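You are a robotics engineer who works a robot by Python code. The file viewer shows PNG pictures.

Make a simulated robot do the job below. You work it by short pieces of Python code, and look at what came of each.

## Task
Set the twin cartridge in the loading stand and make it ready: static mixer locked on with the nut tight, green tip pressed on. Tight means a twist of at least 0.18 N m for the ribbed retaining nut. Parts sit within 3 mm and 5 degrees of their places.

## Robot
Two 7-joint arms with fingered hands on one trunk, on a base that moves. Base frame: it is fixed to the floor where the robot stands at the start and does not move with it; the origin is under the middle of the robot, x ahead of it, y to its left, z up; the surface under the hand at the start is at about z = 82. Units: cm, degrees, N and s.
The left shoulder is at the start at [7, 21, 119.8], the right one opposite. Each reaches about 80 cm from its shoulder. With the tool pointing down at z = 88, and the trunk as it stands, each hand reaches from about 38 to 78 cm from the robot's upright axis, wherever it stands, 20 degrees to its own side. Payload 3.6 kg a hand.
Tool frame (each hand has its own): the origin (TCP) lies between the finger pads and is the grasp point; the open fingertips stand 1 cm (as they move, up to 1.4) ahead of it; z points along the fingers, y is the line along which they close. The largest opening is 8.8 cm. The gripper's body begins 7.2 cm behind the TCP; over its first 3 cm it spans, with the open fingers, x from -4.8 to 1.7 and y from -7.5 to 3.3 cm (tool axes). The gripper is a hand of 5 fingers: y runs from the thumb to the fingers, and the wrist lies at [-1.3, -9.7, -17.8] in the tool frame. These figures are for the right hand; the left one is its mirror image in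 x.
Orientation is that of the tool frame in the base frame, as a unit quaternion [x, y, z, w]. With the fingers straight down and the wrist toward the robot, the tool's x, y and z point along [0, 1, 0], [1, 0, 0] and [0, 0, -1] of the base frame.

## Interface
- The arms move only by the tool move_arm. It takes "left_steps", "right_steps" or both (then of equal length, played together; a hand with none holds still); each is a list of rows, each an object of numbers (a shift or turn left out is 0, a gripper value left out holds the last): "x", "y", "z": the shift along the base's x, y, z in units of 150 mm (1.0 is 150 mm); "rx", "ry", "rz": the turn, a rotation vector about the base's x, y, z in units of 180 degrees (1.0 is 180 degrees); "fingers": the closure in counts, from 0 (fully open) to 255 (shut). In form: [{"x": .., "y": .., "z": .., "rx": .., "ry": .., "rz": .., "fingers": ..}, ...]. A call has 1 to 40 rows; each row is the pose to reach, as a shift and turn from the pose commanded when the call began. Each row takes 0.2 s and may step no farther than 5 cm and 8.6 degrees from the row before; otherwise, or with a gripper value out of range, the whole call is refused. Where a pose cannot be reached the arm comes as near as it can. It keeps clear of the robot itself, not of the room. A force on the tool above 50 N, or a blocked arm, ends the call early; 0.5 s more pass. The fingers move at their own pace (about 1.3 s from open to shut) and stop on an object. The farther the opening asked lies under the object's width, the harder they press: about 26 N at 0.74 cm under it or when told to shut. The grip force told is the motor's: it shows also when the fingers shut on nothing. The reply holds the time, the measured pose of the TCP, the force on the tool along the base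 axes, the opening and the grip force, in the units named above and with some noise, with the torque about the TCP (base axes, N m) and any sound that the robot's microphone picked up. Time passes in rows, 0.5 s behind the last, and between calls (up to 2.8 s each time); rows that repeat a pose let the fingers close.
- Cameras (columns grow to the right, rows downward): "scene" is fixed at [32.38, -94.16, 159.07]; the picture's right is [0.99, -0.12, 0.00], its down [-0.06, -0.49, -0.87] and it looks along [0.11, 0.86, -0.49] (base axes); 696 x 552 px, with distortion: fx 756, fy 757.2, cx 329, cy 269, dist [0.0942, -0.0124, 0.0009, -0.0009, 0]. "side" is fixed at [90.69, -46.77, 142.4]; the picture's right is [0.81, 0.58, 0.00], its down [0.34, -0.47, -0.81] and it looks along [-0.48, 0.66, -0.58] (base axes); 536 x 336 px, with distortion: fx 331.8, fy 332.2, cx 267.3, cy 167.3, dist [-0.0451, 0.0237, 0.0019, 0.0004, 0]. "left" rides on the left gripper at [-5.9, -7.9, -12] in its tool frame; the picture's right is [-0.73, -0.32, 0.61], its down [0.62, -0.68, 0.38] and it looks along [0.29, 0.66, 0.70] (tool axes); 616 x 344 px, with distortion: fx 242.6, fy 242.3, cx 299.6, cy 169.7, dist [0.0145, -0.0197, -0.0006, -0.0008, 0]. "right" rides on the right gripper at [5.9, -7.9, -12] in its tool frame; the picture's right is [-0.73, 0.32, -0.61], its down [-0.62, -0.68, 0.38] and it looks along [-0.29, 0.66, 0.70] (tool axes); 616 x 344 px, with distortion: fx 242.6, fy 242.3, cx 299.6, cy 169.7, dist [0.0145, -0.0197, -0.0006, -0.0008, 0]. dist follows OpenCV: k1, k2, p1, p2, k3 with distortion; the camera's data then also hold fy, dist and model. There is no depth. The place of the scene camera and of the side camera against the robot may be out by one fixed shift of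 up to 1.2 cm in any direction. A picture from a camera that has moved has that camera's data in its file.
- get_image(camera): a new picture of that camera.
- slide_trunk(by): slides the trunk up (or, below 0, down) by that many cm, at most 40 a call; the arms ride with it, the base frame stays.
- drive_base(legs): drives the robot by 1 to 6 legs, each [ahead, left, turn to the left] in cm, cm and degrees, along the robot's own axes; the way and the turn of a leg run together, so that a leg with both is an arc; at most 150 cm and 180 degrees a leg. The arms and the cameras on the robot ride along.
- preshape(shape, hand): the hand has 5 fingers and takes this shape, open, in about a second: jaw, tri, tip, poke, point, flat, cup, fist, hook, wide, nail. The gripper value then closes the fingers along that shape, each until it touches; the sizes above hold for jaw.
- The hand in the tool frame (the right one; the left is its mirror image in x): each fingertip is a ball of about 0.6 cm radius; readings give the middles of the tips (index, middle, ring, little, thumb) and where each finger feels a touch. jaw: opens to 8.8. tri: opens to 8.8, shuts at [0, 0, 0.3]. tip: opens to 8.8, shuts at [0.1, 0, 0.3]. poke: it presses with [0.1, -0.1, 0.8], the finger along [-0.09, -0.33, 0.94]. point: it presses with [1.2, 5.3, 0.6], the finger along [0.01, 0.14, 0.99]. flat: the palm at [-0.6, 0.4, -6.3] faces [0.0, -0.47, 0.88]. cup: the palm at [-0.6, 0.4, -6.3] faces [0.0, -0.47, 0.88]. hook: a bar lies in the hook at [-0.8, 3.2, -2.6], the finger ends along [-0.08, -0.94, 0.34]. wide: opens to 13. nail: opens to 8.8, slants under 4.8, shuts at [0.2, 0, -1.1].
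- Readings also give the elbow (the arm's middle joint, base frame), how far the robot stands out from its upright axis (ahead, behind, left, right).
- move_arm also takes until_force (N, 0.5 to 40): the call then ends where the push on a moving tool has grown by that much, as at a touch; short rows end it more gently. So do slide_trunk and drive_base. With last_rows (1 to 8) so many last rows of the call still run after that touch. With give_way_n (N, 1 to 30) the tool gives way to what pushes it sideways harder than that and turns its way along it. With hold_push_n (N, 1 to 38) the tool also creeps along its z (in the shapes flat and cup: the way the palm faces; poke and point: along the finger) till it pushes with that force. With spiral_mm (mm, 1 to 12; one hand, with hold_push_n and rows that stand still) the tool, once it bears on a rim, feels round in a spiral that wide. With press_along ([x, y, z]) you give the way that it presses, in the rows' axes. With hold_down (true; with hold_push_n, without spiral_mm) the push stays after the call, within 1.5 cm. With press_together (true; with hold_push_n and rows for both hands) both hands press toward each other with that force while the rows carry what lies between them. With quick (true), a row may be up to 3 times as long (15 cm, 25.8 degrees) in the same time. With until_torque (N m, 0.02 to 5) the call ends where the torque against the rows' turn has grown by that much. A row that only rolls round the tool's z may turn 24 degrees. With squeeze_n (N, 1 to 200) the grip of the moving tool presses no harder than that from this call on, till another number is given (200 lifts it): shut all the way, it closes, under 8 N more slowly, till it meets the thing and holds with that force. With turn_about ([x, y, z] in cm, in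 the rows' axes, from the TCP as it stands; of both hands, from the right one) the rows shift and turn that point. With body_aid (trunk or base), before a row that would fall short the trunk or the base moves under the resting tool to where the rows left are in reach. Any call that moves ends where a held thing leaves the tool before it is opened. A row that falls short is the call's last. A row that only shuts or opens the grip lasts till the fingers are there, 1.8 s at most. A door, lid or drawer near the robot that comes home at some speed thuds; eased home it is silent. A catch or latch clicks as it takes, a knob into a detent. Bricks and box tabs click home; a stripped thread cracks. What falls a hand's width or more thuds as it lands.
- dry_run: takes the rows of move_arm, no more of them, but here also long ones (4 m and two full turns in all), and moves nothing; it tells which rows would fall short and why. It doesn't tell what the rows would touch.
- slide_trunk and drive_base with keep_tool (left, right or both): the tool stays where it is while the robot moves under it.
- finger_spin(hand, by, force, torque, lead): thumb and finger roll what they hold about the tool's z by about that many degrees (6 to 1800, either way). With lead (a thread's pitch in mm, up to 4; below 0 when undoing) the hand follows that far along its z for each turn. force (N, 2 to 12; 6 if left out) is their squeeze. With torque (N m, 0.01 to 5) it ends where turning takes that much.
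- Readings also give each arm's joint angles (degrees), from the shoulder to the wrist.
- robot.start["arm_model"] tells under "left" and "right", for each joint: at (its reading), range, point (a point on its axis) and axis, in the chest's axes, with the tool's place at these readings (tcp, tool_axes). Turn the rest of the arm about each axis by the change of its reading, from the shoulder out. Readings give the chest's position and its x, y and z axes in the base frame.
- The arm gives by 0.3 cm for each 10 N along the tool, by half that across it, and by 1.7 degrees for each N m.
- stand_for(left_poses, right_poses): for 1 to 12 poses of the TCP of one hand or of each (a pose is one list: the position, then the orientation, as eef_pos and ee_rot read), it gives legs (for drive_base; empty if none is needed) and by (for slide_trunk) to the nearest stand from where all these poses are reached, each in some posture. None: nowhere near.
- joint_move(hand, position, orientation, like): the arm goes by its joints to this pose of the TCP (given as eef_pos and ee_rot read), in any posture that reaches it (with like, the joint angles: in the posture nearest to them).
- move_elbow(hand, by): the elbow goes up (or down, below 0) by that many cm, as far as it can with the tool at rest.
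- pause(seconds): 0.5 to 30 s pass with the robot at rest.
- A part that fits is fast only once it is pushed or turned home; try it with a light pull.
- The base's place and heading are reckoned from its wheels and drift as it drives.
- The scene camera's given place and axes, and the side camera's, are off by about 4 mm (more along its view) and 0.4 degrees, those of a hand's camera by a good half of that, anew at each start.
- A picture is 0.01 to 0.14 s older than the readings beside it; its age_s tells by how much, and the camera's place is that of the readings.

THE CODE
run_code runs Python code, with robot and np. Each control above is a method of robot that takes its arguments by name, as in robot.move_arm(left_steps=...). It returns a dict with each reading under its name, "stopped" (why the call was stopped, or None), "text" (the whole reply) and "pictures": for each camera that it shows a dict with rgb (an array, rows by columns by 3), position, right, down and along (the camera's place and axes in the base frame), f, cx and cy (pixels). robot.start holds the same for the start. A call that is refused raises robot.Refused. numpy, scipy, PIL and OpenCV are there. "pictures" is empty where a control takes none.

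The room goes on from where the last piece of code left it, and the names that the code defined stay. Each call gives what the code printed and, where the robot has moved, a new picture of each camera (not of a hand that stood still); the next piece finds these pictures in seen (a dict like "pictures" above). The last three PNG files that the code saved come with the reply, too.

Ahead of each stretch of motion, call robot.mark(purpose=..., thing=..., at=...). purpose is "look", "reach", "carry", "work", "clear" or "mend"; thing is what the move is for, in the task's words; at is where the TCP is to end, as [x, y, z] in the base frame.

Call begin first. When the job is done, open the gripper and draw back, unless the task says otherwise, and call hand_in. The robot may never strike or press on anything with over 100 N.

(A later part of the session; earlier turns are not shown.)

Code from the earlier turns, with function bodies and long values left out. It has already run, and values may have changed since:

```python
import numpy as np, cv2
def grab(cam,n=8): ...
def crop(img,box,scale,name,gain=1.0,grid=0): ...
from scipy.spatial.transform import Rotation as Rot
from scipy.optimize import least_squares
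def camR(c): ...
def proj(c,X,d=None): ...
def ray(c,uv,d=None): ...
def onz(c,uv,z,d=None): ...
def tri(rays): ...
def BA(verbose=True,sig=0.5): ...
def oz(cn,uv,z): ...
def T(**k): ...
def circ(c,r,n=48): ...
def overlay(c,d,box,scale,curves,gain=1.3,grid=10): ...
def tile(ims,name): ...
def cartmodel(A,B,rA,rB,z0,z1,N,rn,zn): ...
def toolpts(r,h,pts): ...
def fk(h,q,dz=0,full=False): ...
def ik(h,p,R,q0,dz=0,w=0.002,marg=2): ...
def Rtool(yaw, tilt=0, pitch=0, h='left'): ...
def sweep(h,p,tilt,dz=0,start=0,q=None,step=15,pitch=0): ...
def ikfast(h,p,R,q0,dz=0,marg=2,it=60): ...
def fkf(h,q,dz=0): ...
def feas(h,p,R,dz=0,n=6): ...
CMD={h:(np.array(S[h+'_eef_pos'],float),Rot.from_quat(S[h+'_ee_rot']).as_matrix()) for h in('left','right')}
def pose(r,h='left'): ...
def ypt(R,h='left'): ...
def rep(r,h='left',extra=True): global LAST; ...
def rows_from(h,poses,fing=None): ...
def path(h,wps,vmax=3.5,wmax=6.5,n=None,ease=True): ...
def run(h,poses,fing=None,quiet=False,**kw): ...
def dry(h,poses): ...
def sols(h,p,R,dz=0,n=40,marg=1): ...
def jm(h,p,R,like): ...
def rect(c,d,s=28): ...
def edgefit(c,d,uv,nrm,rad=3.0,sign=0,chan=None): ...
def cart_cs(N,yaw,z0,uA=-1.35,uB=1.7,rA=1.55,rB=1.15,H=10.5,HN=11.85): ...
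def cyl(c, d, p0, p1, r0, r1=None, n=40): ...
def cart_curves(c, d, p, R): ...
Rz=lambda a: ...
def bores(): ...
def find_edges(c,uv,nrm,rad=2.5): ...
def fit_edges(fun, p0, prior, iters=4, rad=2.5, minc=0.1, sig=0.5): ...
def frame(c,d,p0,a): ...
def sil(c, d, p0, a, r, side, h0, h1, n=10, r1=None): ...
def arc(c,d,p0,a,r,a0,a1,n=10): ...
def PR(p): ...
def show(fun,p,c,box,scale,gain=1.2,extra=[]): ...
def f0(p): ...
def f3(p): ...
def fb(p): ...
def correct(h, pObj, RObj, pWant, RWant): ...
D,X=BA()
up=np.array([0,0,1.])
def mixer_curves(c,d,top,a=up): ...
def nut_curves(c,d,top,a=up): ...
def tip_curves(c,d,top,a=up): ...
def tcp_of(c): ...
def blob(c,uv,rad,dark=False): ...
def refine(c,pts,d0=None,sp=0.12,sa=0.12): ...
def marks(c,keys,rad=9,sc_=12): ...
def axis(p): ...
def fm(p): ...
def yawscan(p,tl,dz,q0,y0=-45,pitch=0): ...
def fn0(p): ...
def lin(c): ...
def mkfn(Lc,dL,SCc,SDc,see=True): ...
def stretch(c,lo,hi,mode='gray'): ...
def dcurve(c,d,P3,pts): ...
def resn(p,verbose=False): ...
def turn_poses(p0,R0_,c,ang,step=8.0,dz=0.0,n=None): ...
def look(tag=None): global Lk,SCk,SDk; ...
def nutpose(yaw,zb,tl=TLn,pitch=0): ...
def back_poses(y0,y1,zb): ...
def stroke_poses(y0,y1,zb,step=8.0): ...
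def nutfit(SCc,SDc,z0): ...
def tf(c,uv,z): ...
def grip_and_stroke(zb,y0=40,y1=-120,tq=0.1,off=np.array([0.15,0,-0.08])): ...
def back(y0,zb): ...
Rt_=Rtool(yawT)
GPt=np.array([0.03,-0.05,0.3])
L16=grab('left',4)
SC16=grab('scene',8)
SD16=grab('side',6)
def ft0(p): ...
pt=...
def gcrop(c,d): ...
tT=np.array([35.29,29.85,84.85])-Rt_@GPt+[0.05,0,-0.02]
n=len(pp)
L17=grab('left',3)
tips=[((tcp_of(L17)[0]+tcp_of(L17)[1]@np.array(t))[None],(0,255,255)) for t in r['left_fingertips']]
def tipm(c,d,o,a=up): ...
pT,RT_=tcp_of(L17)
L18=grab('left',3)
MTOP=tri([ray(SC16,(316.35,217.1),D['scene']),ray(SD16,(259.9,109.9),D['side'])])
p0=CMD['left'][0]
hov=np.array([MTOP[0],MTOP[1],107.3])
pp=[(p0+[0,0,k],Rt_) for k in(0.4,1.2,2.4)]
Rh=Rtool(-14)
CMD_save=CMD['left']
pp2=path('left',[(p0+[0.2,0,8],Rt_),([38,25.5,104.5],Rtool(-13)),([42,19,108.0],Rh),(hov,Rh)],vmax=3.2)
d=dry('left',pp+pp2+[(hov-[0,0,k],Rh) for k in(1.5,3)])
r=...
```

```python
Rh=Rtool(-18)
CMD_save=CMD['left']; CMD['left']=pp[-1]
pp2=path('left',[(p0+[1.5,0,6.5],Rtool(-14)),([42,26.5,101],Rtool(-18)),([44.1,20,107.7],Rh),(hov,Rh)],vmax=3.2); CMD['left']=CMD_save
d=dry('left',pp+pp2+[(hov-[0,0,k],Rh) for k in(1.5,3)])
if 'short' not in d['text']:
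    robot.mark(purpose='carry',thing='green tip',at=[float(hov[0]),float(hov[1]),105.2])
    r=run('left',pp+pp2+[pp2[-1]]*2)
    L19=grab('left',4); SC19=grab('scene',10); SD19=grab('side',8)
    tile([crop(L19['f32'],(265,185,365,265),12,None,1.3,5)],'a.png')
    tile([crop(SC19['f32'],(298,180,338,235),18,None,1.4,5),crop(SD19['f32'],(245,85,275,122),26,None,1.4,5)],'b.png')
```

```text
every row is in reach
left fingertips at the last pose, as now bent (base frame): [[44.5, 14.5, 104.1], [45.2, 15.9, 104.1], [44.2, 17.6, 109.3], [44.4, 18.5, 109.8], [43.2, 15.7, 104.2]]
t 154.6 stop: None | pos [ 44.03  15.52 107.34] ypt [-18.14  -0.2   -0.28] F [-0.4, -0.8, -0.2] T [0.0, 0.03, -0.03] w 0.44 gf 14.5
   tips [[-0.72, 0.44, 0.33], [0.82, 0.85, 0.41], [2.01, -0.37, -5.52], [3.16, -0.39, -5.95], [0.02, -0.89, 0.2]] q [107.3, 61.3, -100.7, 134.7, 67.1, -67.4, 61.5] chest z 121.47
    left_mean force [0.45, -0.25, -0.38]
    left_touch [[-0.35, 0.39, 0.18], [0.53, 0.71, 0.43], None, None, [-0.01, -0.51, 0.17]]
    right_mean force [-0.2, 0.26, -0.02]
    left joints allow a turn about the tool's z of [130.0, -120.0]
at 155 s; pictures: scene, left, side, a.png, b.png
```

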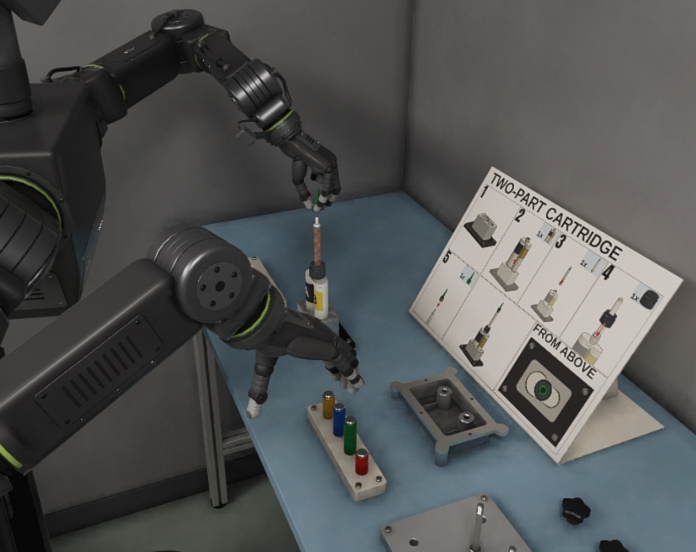

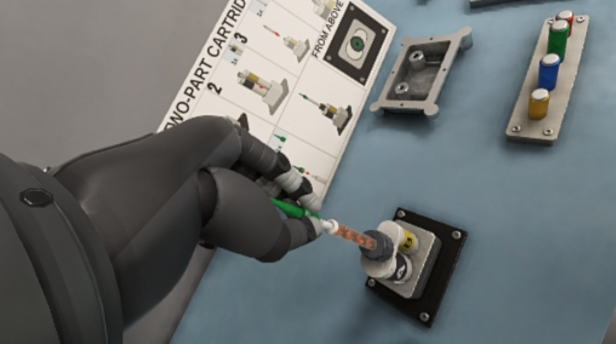

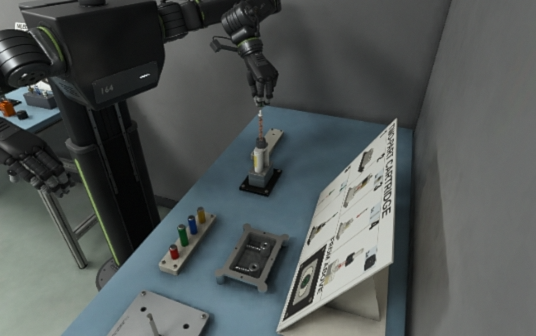

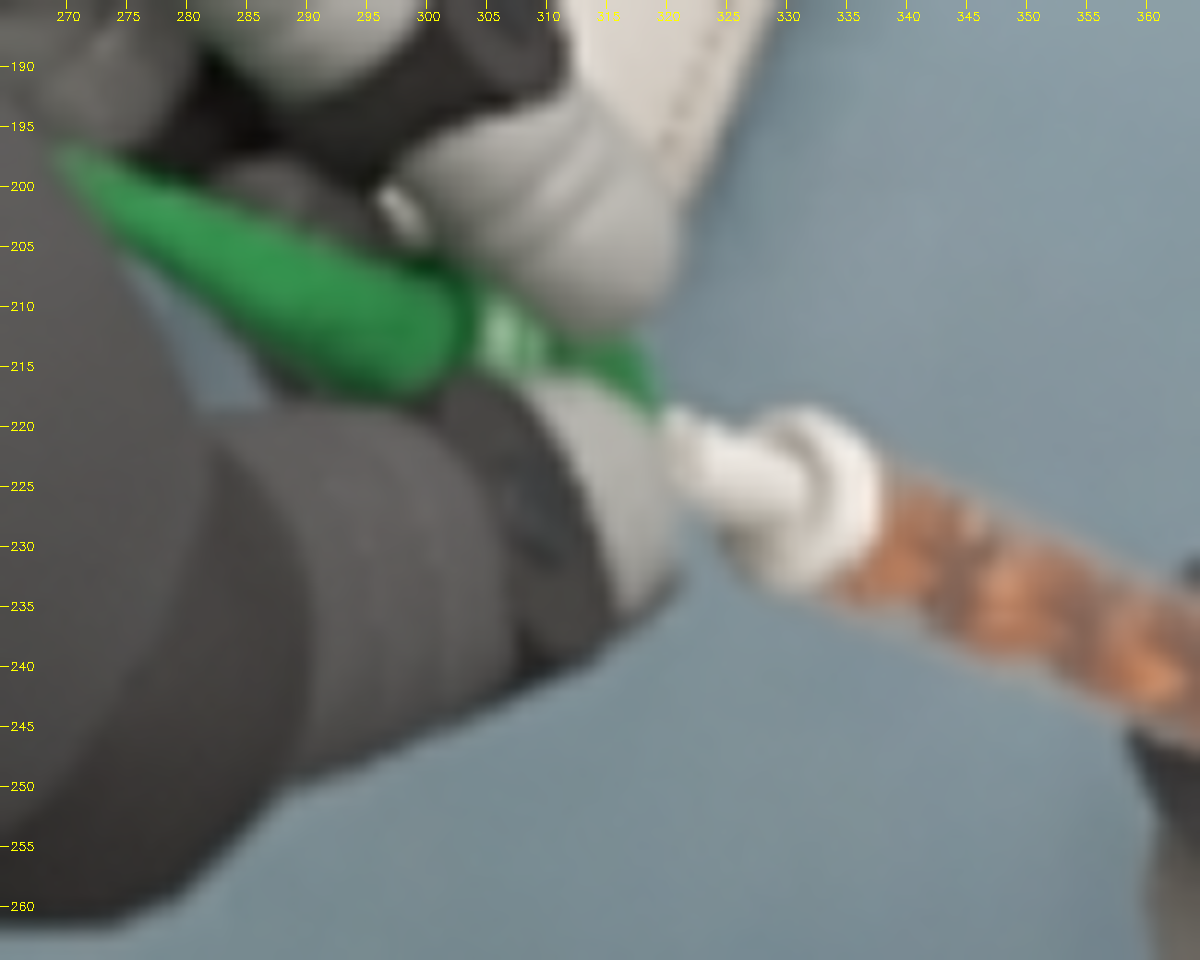

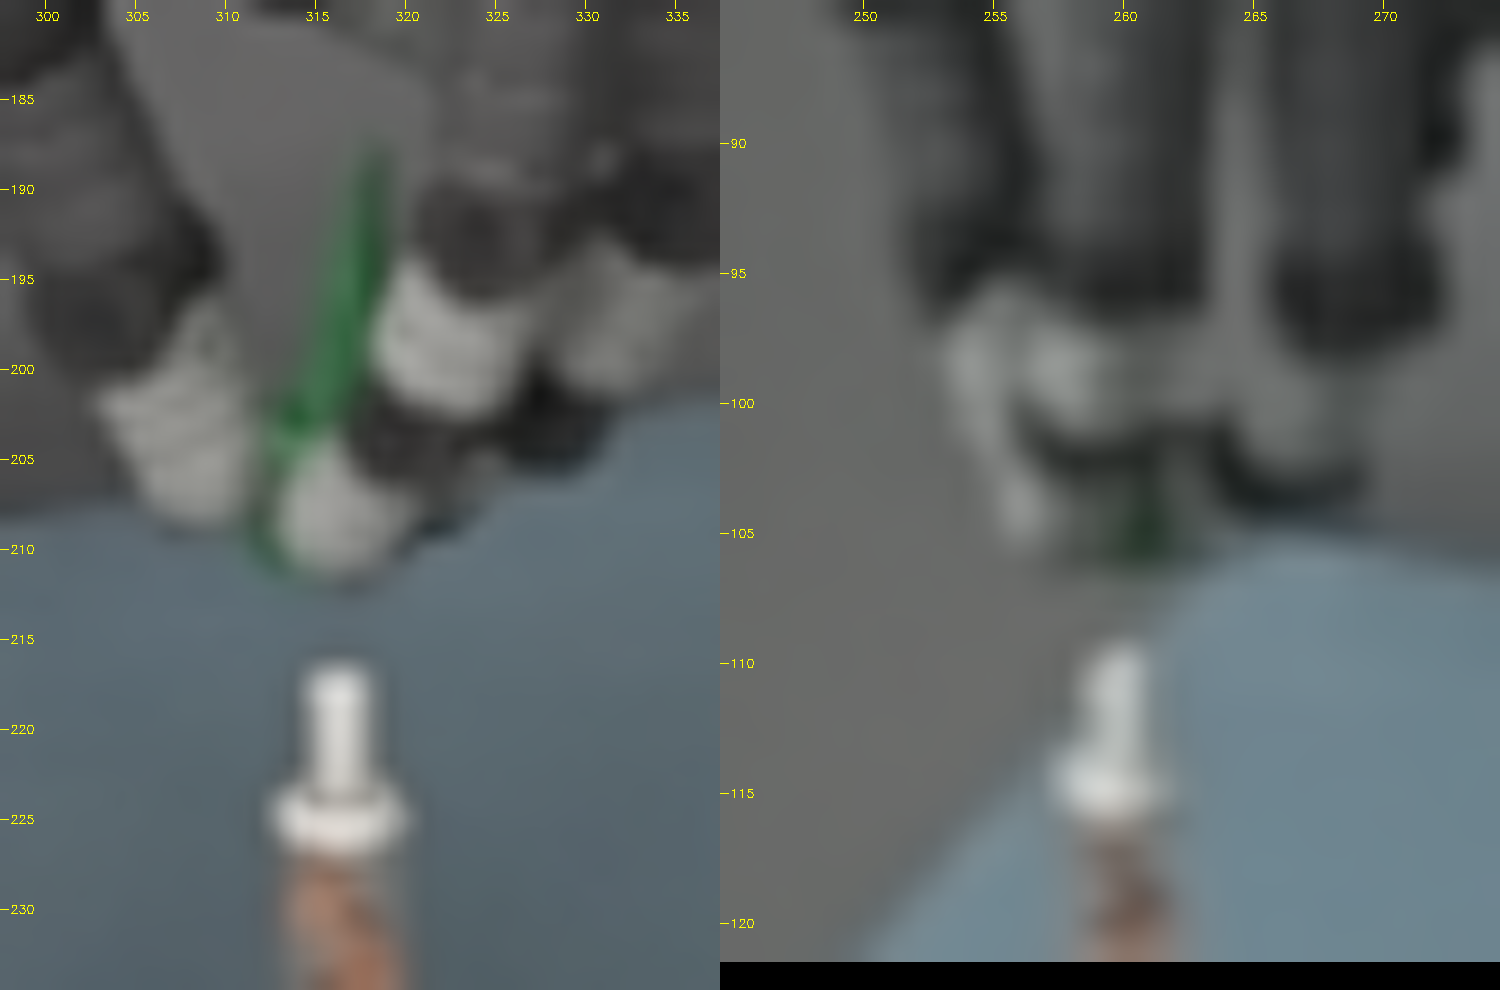

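```python
tile(marks(L19,['s1','s2','s3','s4'],sc_=14),'b.png')
X['mtop']=MTOP; print(proj(L19,[MTOP,MTOP-[0,0,1.25]],D['left']), proj(SC19,MTOP,D['scene']))
gr=lambda c:dict(c,f32=np.repeat(np.clip((c['f32'][...,1]-0.5*(c['f32'][...,0]+c['f32'][...,2]))*8+40,0,255)[...,None],3,2))
tile([crop(gr(SC19)['f32'],(305,183,328,218),24,None,1,5),crop(L19['f32'],(290,200,345,240),20,None,0.8,5)],'a.png')
```

```text
s1 [456.99 235.53]
s2 [400.66 214.39]
s3 [424.73 317.98]
s4 [371.89 283.82]
[[321.36 224.62]
 [330.73 228.42]] [[316.35 217.11]]
at 155 s; pictures: b.png, a.png
```

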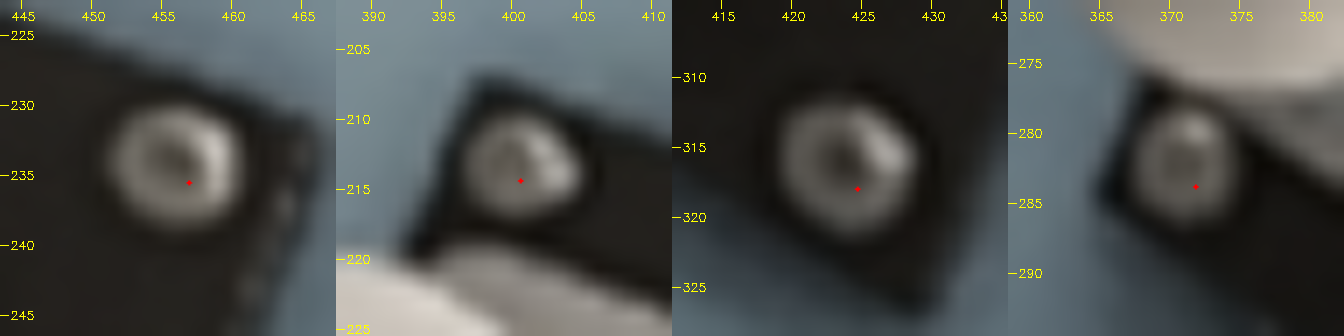

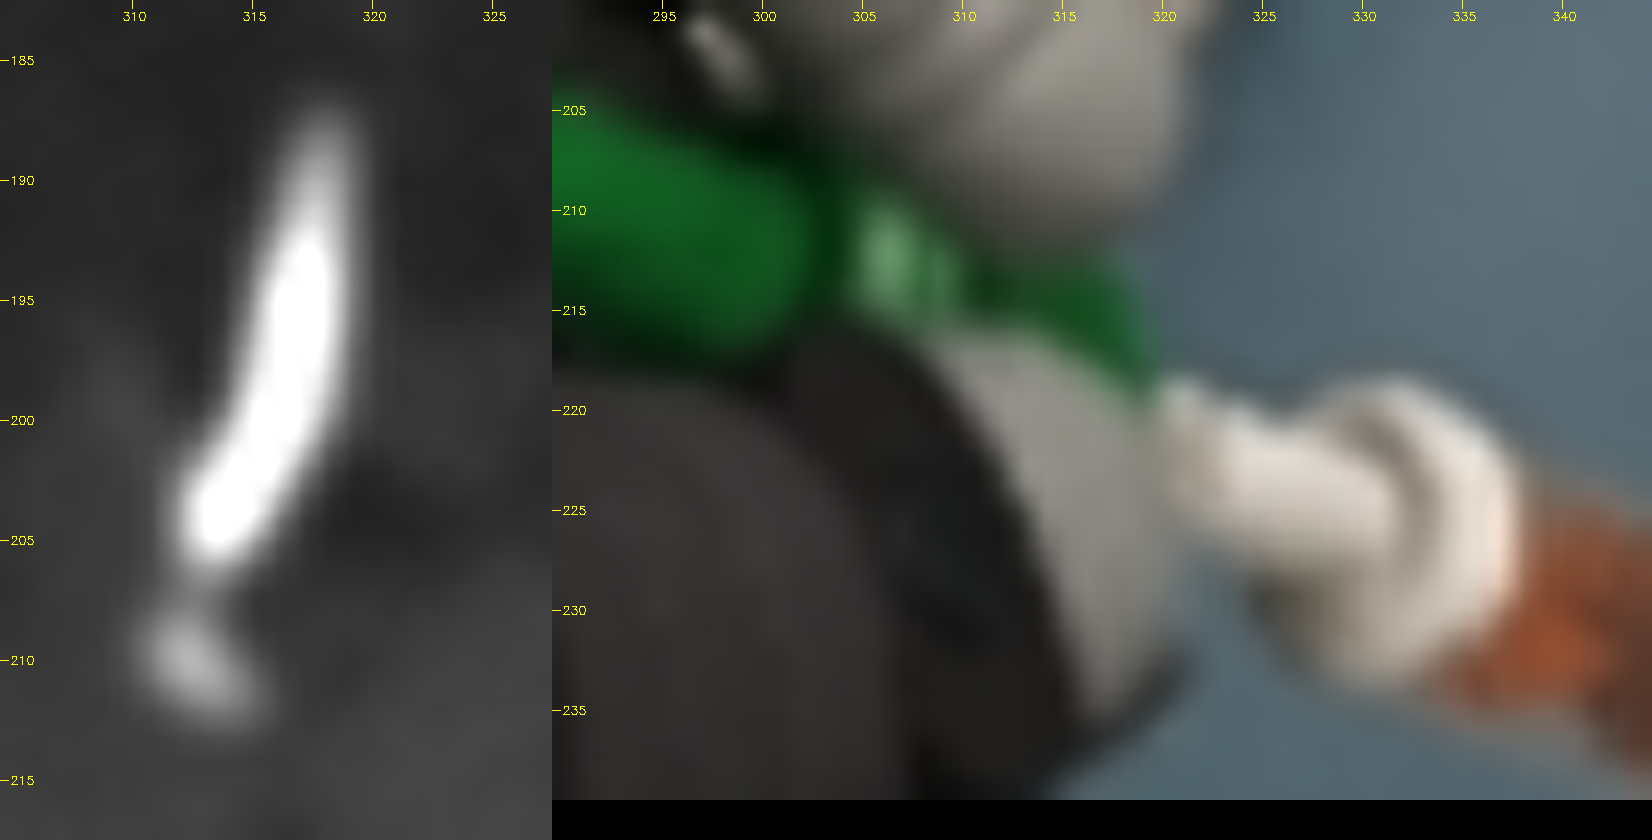

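```python
d19=refine(L19,dict(s1=(455.9,234.1),s2=(400.3,213.2),s3=(423.6,316),s4=(371,282.2),mtop=(320.6,222.2)))
def rest(p,verbose=False):
    o=p[:3];a=axis(p);rh,hh,rc,L=p[5:9]; rr=[]; A=lambda *k:arc(*k,100)[2]
    cone=lambda c,d,s,o,a:sil(c,d,o,a,rc,s,hh,L,10,0.07)[2]
    c,d=L19,d19
    rr.append(proj(c,o+L*a,d)[0]-[270.2,197.4])
    rr.append(dcurve(c,d,cone(c,d,1,o,a),[(280,200),(290,203.3),(299,206.7)]))
    rr.append(dcurve(c,d,cone(c,d,-1,o,a),[(277,205.8),(285,211.8),(292,216.3)]))
    rr.append(dcurve(c,d,A(c,d,o+hh*a,a,rc,-100,100),[(303.2,211.5),(301.5,215.7),(297.5,217.8),(302,208.2)]))
    rr.append(dcurve(c,d,A(c,d,o,a,rh,-100,100),[(318,213.5),(319.2,217.3)]))
    c,d=SC19,D['scene']
    rr.append(proj(c,o+L*a,d)[0]-[318.2,187.7])
    rr.append(dcurve(c,d,np.array([o,o+5*a]),[(317.8,190),(317.0,194),(316.3,198)]))
    rr.append(dcurve(c,d,sil(c,d,o,a,rh,-1,-1,2)[2],[(311.0,208.5),(311.7,204)]))
    rr.append(dcurve(c,d,A(c,d,o,a,rh,-100,100),[(312,211.1),(314,212)]))
    # the same tip, upright on the tray, seen from the same angle
    c,d=L17,D['left']; o=p[9:12]; a=up
    rr.append(proj(c,o+L*a,d)[0]-[273.2,203.8])
    rr.append(dcurve(c,d,cone(c,d,1,o,a),[(282,204.3),(292,207)]))
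    rr.append(dcurve(c,d,cone(c,d,-1,o,a),[(281,210.8),(291,217.3)]))
    rr.append(dcurve(c,d,A(c,d,o,a,rh,-100,100),[(322.6,219.5),(320,212.5),(320,227),(314,231.3)]))
    if verbose: [print(x) for x in rr]
    return np.r_[np.concatenate(rr)/0.35,(p[5:9]-[.69,1.15,.42,3.9])/[.02,.1,.05,.07],(p[9:12]-pt[:3])/0.12]
s=least_squares(rest,[44.0,15.4,106.25,0,8,.69,1.15,.42,3.9,*pt[:3]]); print(s.x,np.sqrt(np.diag(np.linalg.inv(s.jac.T@s.jac)))); rest(s.x,True); pG=s.x
def tipm2(c,d,p):
    o=p[:3];a=axis(p);rh,hh,rc,L=p[5:9]; return cyl(c,d,o+hh*a,o+L*a,rc,0.07)+[(k,(0,255,255)) for k in cyl(c,d,o,o+hh*a,rh)]+cyl(c,d,MTOP-1.25*up,MTOP,0.26)
tile([overlay(L19,d19,(265,190,345,240),13,tipm2(L19,d19,pG),1.3,5),overlay(SC19,D['scene'],(305,183,328,228),15,tipm2(SC19,D['scene'],pG),1.4,5),overlay(SD19,D['side'],(250,90,270,120),22,tipm2(SD19,D['side'],pG),1.4,5)],'a.png')
```

```text
refine [ 0.03  0.12 -0.09  0.09 -0.03  0.04] [ 0.07 -0.02 -0.33 -0.06  0.1   0.08  0.19  0.05 -0.01  0.04]
[ 44.06  15.47 106.45   1.49   5.51   0.67   0.64   0.39   3.88  35.1   29.76  84.15] [0.04 0.02 0.04 0.39 0.74 0.02 0.09 0.02 0.03 0.06 0.03 0.08]
[-1.05  0.33]
[0.36 0.72 0.64]
[-1.05 -1.56 -1.37]
[-1.93 -3.93  0.28  1.01]
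[-0.98 -0.62]
[-0.59  0.66]
[ 0.35 -0.06 -0.36]
[-0.47 -0.2 ]
[0.03 0.05]
[-0.15  0.07]
[0.67 0.72]
[-0.67 -1.23]
[ 0.24  0.42 -0.03  0.09]
at 155 s; pictures: a.png
```

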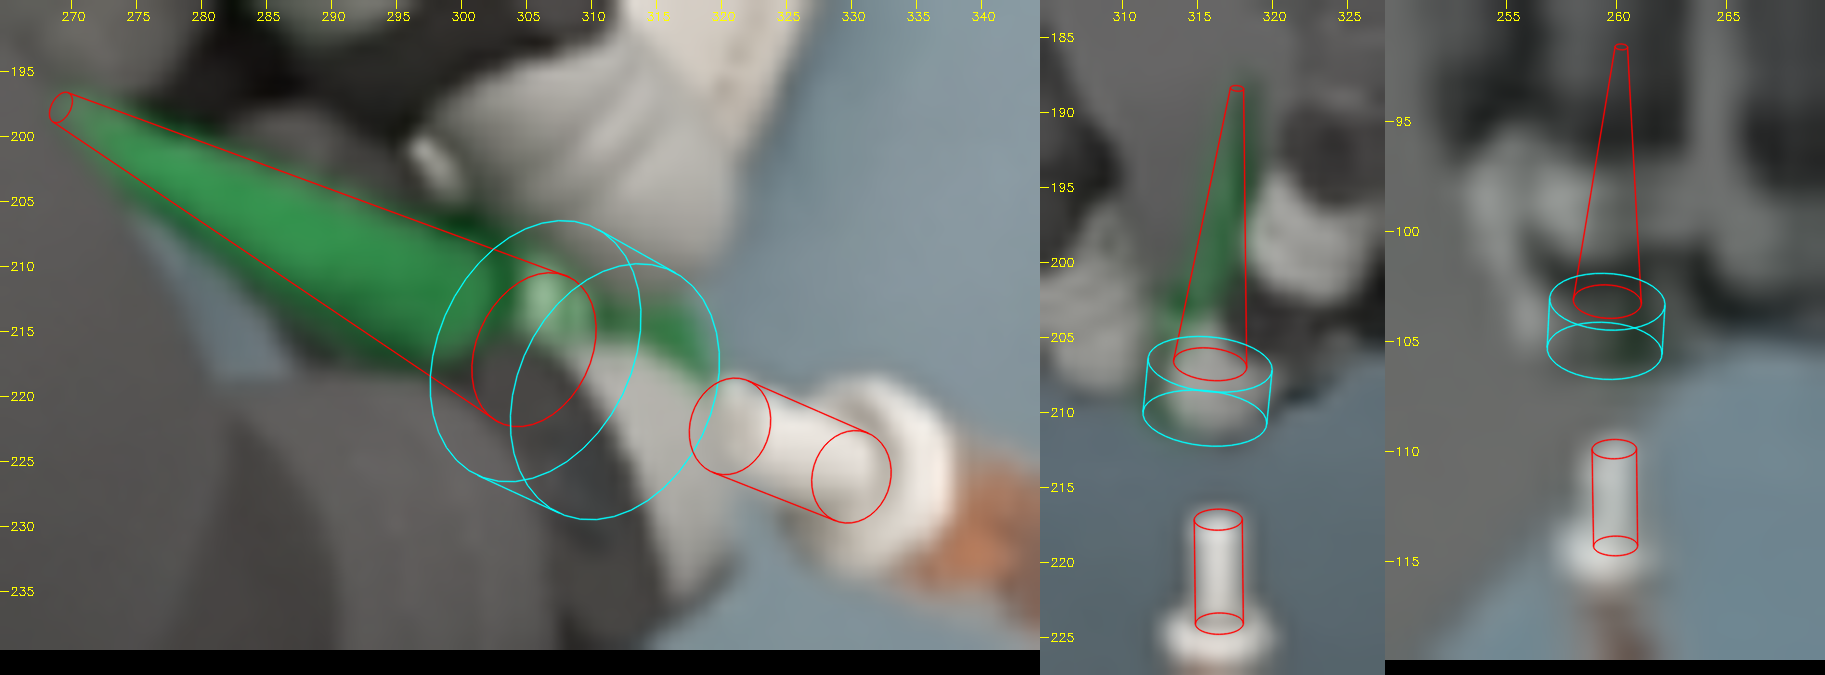

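```python
def rest2(p): return np.r_[rest(p),(p[6]-1.22)/0.04]
best=None
for z in(106.3,106.5,106.7):
    for x in(43.9,44.05):
        s=least_squares(rest2,[x,15.45,z,2,8,.69,1.22,.45,3.95,*pt[:3]])
        if best is None or s.cost<best.cost: best=s
s=best; print(s.cost,s.x,np.sqrt(np.diag(np.linalg.inv(s.jac.T@s.jac)))); rest(s.x,True); pG=s.x
tile([overlay(L19,d19,(265,190,345,240),13,tipm2(L19,d19,pG),1.3,5),overlay(SC19,D['scene'],(305,183,328,228),15,tipm2(SC19,D['scene'],pG),1.4,5),overlay(SD19,D['side'],(250,90,270,120),22,tipm2(SD19,D['side'],pG),1.4,5)],'a.png')
```

```text
25.360165776826396 [ 44.12  15.54 106.5    2.78   4.69   0.71   1.3    0.4    3.83  35.18  29.79  84.11] [0.04 0.02 0.03 0.44 0.76 0.02 0.03 0.01 0.03 0.06 0.03 0.08]
[-0.82  0.11]
[-0.1   0.09 -0.15]
[-0.67 -0.53  0.18]
[ 0.32 -0.02 -1.11 -0.02]
[-0.3   0.16]
[-0.63  0.69]
[ 0.37 -0.09 -0.44]
[-0.41 -0.08]
[0.31 0.35]
[0.02 0.13]
[ 0.35 -0.03]
[-0.3  -0.37]
[ 0.3   0.05  0.08 -0.14]
at 155 s; pictures: a.png
```

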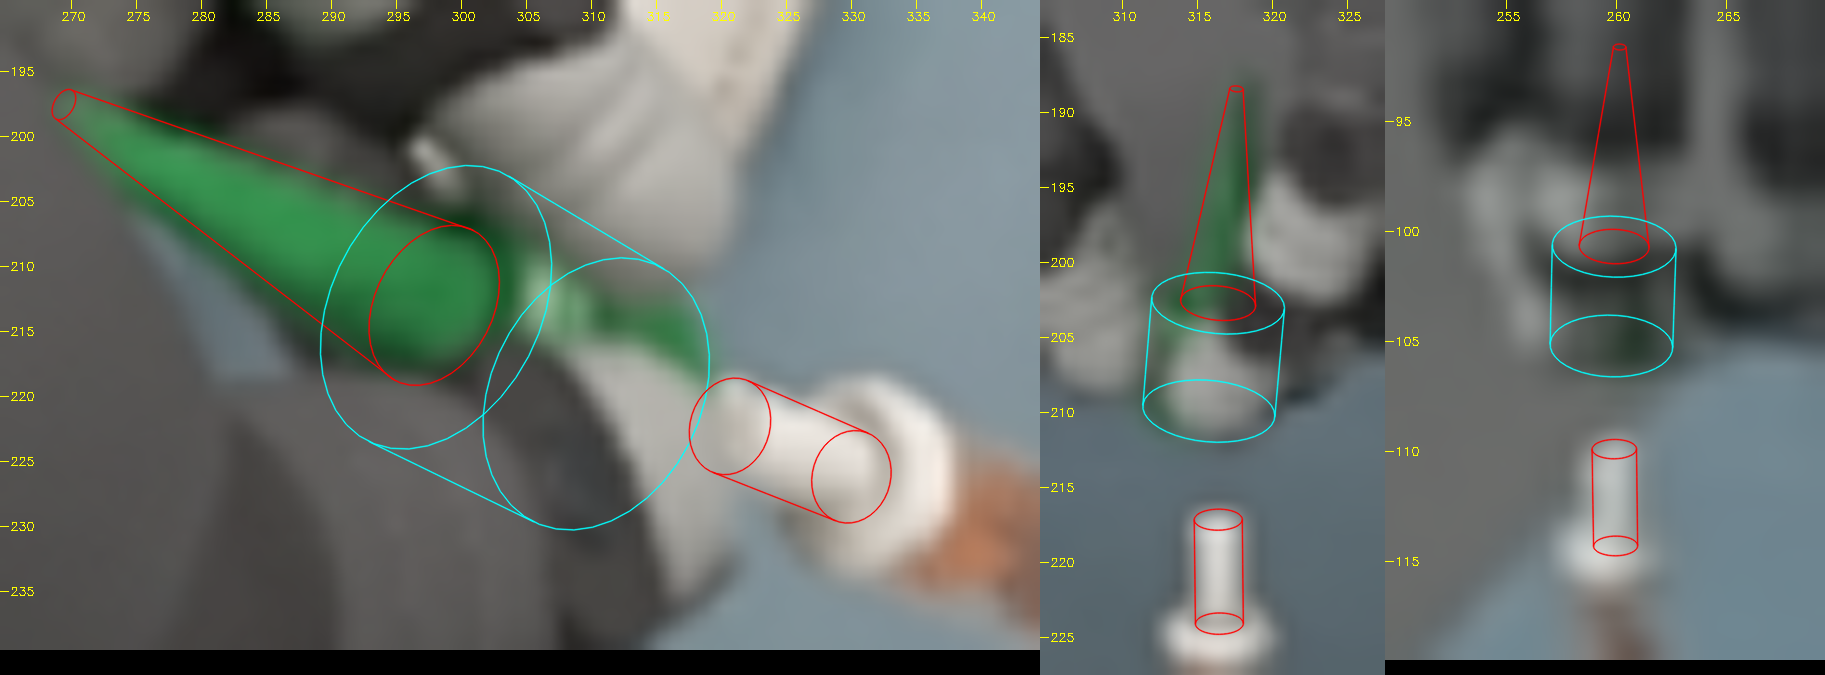

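```python
pE=np.array([44.08,15.52,106.48,2.2,6.5]); Ro=Rot.from_rotvec(np.radians([pE[3],pE[4],0])).as_matrix()
p1,R1=correct('left',pE[:3],Ro,MTOP+[0,0,0.35],np.eye(3)); print(p1,ypt(R1))
pp=path('left',[(p1,R1)],n=3)
d=dry('left',pp+[(p1-[0,0,2],R1)])
if 'short' not in d['text']:
    r=run('left',pp+[pp[-1]])
    L20=grab('left',4); SC20=grab('scene',10); SD20=grab('side',8)
    tile([crop(L20['f32'],(265,190,345,240),13,None,1.3,5),crop(SC20['f32'],(303,188,330,232),17,None,1.4,5),crop(SD20['f32'],(250,92,270,122),22,None,1.4,5)],'a.png')
    tile(marks(L20,['s1','s2','s3','s4'],sc_=14),'b.png')
```

```text
[ 44.22  15.43 106.41] [-17.99   0.08   6.86]
every row is in reach
left fingertips at the last pose, as now bent (base frame): [[44.4, 14.6, 104.3], [45.3, 15.8, 104.2], [43.8, 17.7, 109.9], [44.1, 18.7, 110.3], [43.4, 15.6, 104.2]]
t 155.9 stop: None | pos [ 44.26  15.39 106.49] ypt [-18.08   0.3    6.86] F [0.0, 0.3, -1.0] T [0.0, -0.01, -0.07] w 0.54 gf 10.1
   tips [[-0.74, 0.29, 0.15], [0.6, 0.88, 0.45], [2.01, -0.37, -5.52], [3.16, -0.39, -5.95], [-0.13, -0.9, 0.22]] q [104.0, 64.6, -101.5, 139.3, 55.3, -64.0, 66.7] chest z 121.47
    left_touch [[-0.29, 0.24, 0.04], [0.61, 0.72, 0.29], None, None, [-0.12, -0.56, 0.16]]
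    left joints allow a turn about the tool's z of [160.0, -130.0]
s1 [472.77 256.24]
s2 [411.56 231.56]
s3 [435.79 347.27]
s4 [378.74 305.69]
at 156 s; pictures: scene, left, side, a.png, b.png
```

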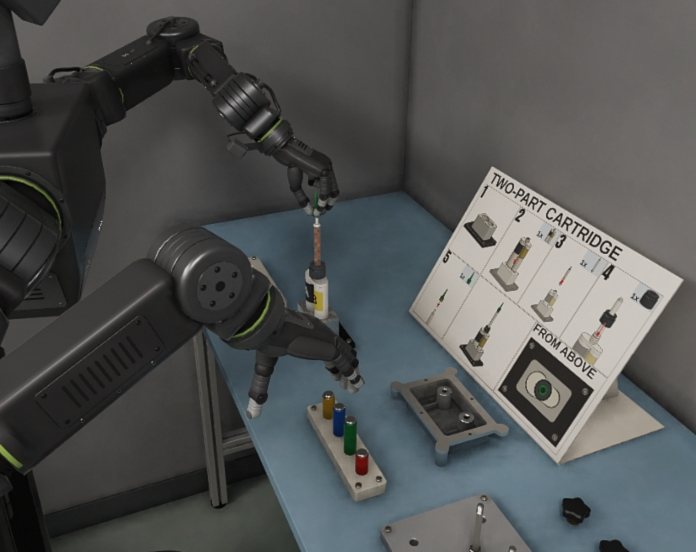

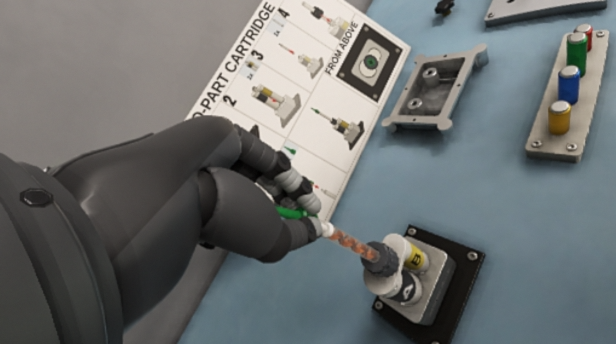

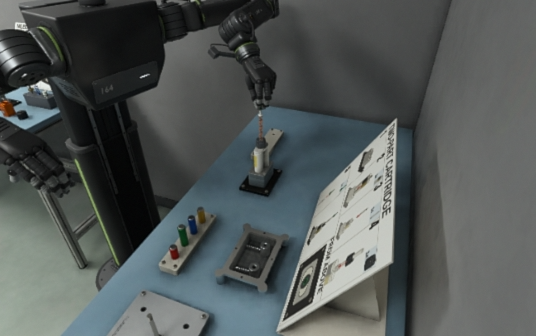

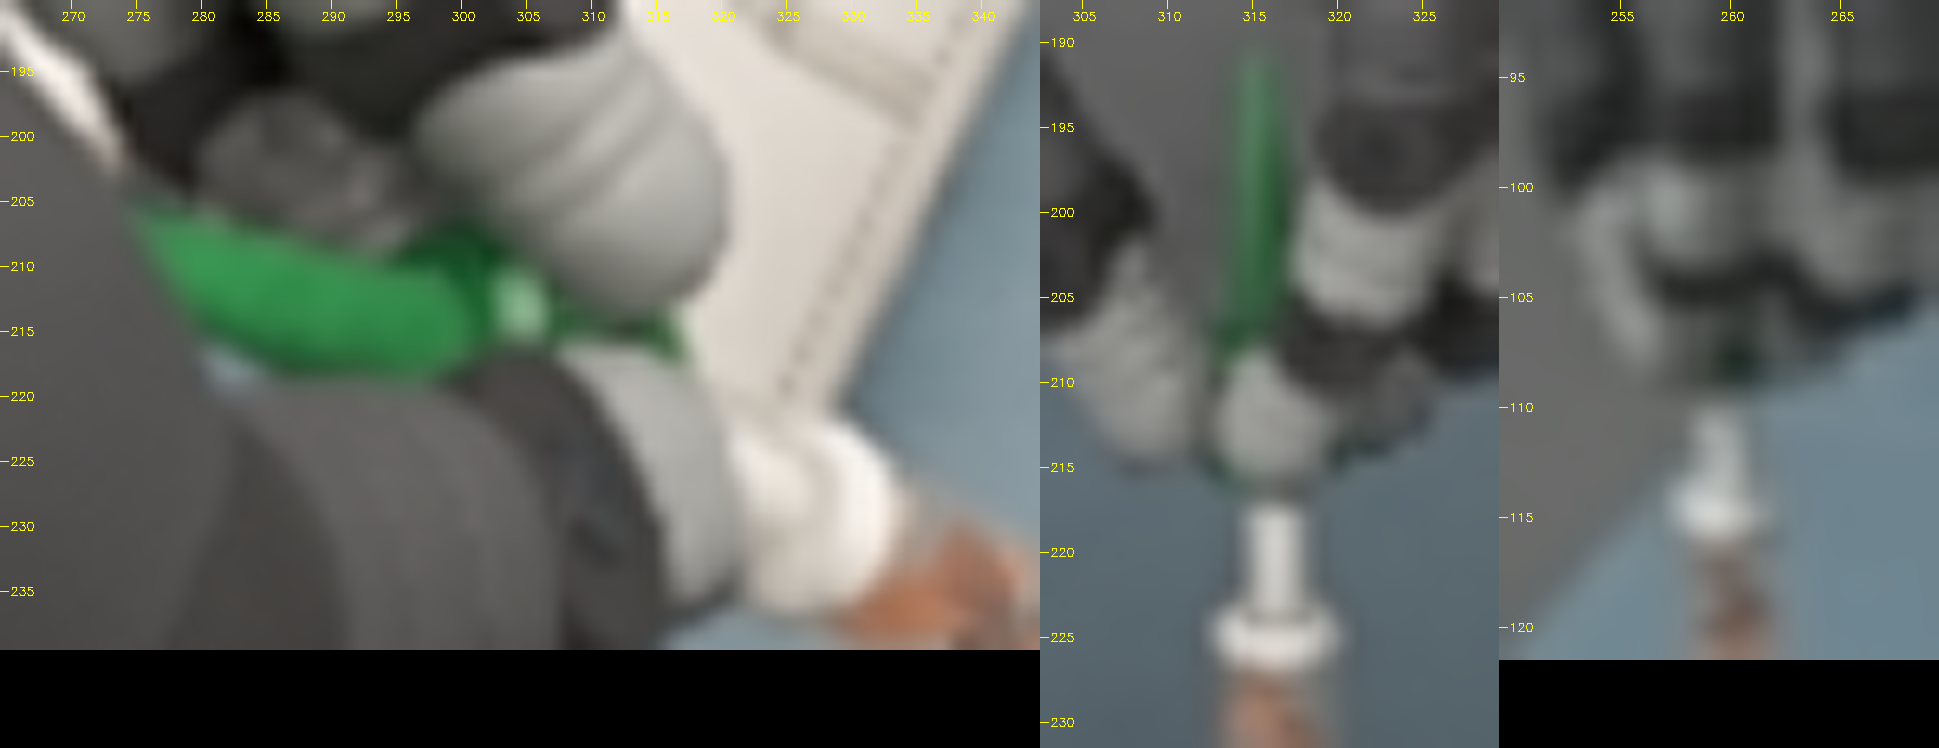

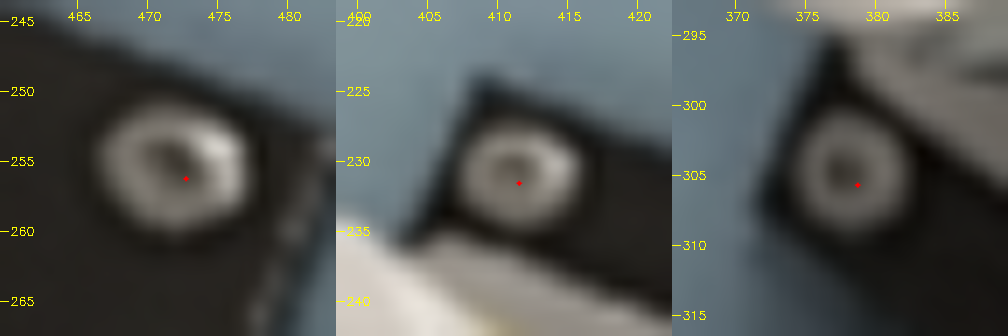

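```python
d20=refine(L20,dict(s1=(471.5,254.8),s2=(411.3,230.7),s4=(377.9,304.8)))
print(proj(L20,[MTOP,MTOP-[0,0,1.25]],d20))
tile([crop(gr(SC20)['f32'],(305,186,328,222),22,None,1,5),crop(np.clip((SC20['f32']-15)*2.5,0,255),(305,186,328,222),22,None,1,5),crop(gr(SD20)['f32'],(250,90,270,115),26,None,1,5)],'a.png')
tile([crop(L20['f32'],(268,198,338,240),22,None,1.6,5)],'b.png')
```

```text
refine [ 0.05  0.08 -0.06  0.03 -0.04 -0.02] [ 0.27  0.3  -0.46 -0.04  0.19 -0.21]
[[313.98 222.33]
 [324.77 228.26]]
at 156 s; pictures: a.png, b.png
```

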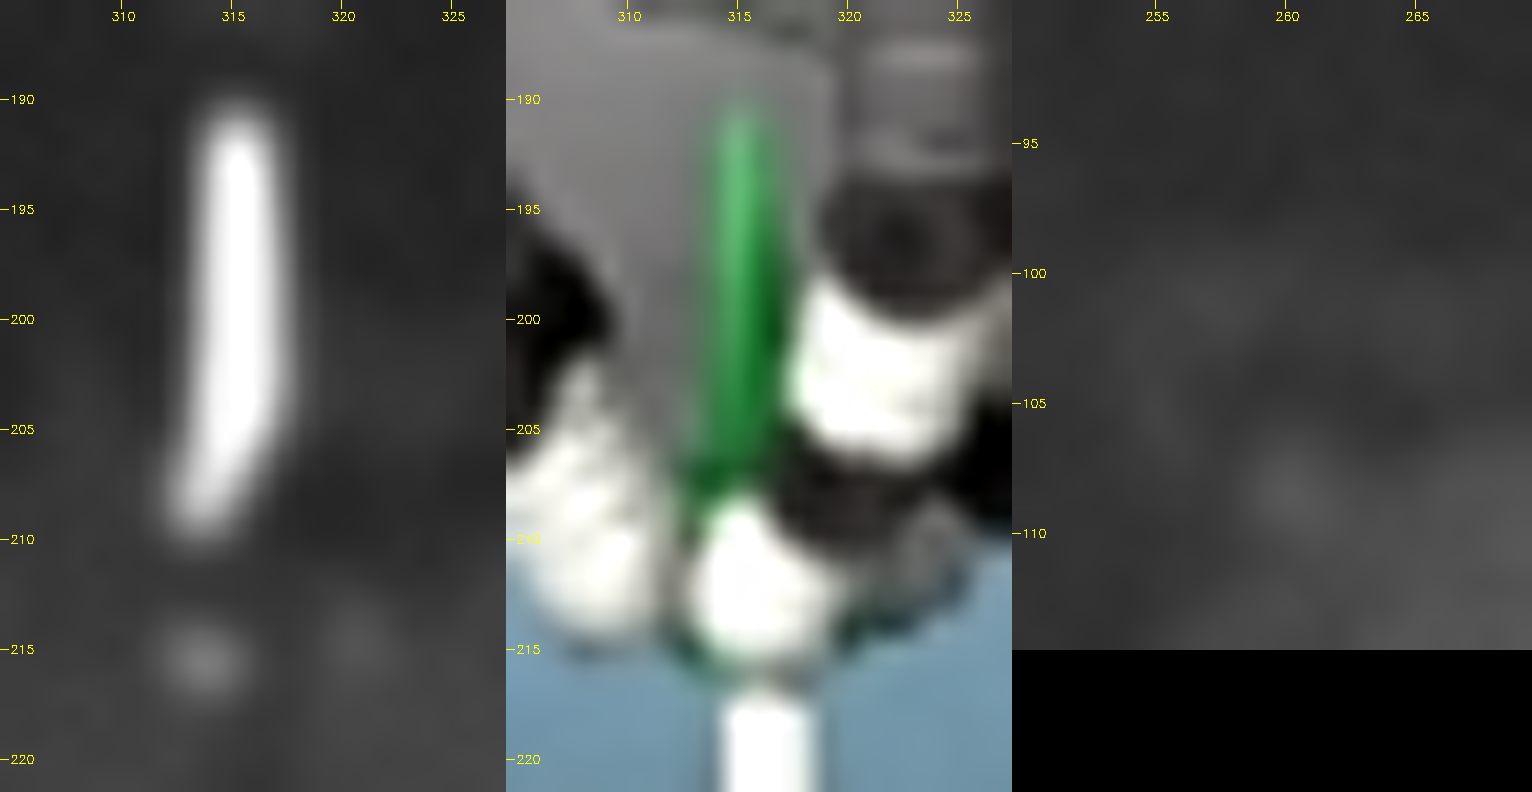

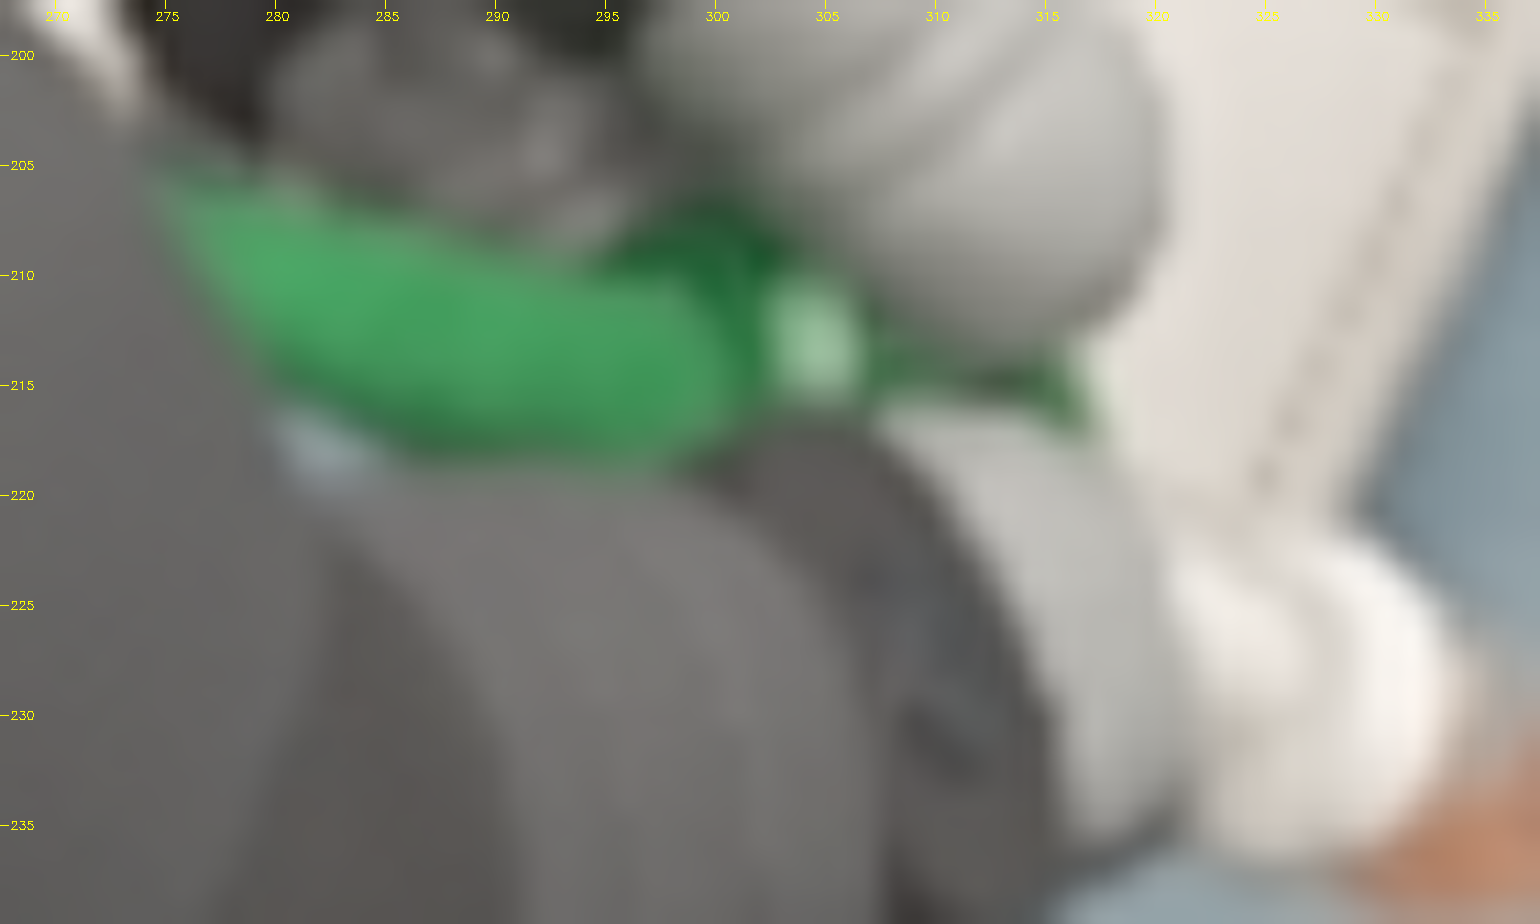

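```python
shape=[0.70,1.28,0.41,3.9]
def rest3(p,verbose=False):
    o=p[:3];a=axis(p);rh,hh,rc,L=shape; rr=[]; A=lambda *k:arc(*k,100)[2]
    cone=lambda c,d,s,o,a:sil(c,d,o,a,rc,s,hh,L,10,0.07)[2]
    c,d=L20,d20
    rr.append(dcurve(c,d,cone(c,d,1,o,a),[(277,205.8),(285,207.7),(293,209.9)]))
    rr.append(dcurve(c,d,cone(c,d,-1,o,a),[(280.5,215.2),(285,217.8)]))
    rr.append(dcurve(c,d,A(c,d,o+hh*a,a,rc,-130,130),[(300.6,214.5),(299.6,211.7),(300,217.5)]))
    rr.append(dcurve(c,d,A(c,d,o,a,rh,-100,100),[(316.3,213.7),(317.3,217)]))
    rr.append(dcurve(c,d,A(c,d,o+hh*a,a,rh,0,200),[(295.3,209),(299,206.5)])*0.5)
    c,d=SC20,D['scene']
    rr.append(proj(c,o+L*a,d)[0]-[315.2,190.6])
    rr.append(dcurve(c,d,np.array([o,o+5*a]),[(315.3,195),(315.4,200)]))
    rr.append(dcurve(c,d,A(c,d,o,a,rh,-100,100),[(311.8,214.6),(313.2,216.2),(319.8,215.5)]))
    if verbose: [print(x) for x in rr]
    return np.concatenate(rr)/0.4
best=None
for z in(105.5,105.8):
    for rx in(0,-10):
        s=least_squares(rest3,[44.15,15.45,z,rx,0])
        if best is None or s.cost<best.cost: best=s
s=best; print(s.cost,s.x,np.sqrt(np.diag(np.linalg.inv(s.jac.T@s.jac))),MTOP); rest3(s.x,True); pG=np.r_[s.x,shape]
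tile([overlay(L20,d20,(260,190,340,240),13,tipm2(L20,d20,pG),1.3,5),overlay(SC20,D['scene'],(305,183,328,228),15,tipm2(SC20,D['scene'],pG),1.4,5),overlay(SD20,D['side'],(250,90,270,120),22,tipm2(SD20,D['side'],pG),1.4,5)],'a.png')
```

```text
9.489031288759895 [ 44.13  15.57 105.65  -5.2    0.04] [0.04 0.02 0.03 0.69 1.01] [ 44.2   15.46 105.23]
[ 0.07 -0.04 -0.44]
[0.36 0.35]
[-0.09 -0.1  -0.38]
[ 0.38 -0.19]
[-0.93 -0.23]
[0.14 0.96]
[-0.11 -0.12]
[-0.3   0.39  0.35]
at 156 s; pictures: a.png
```

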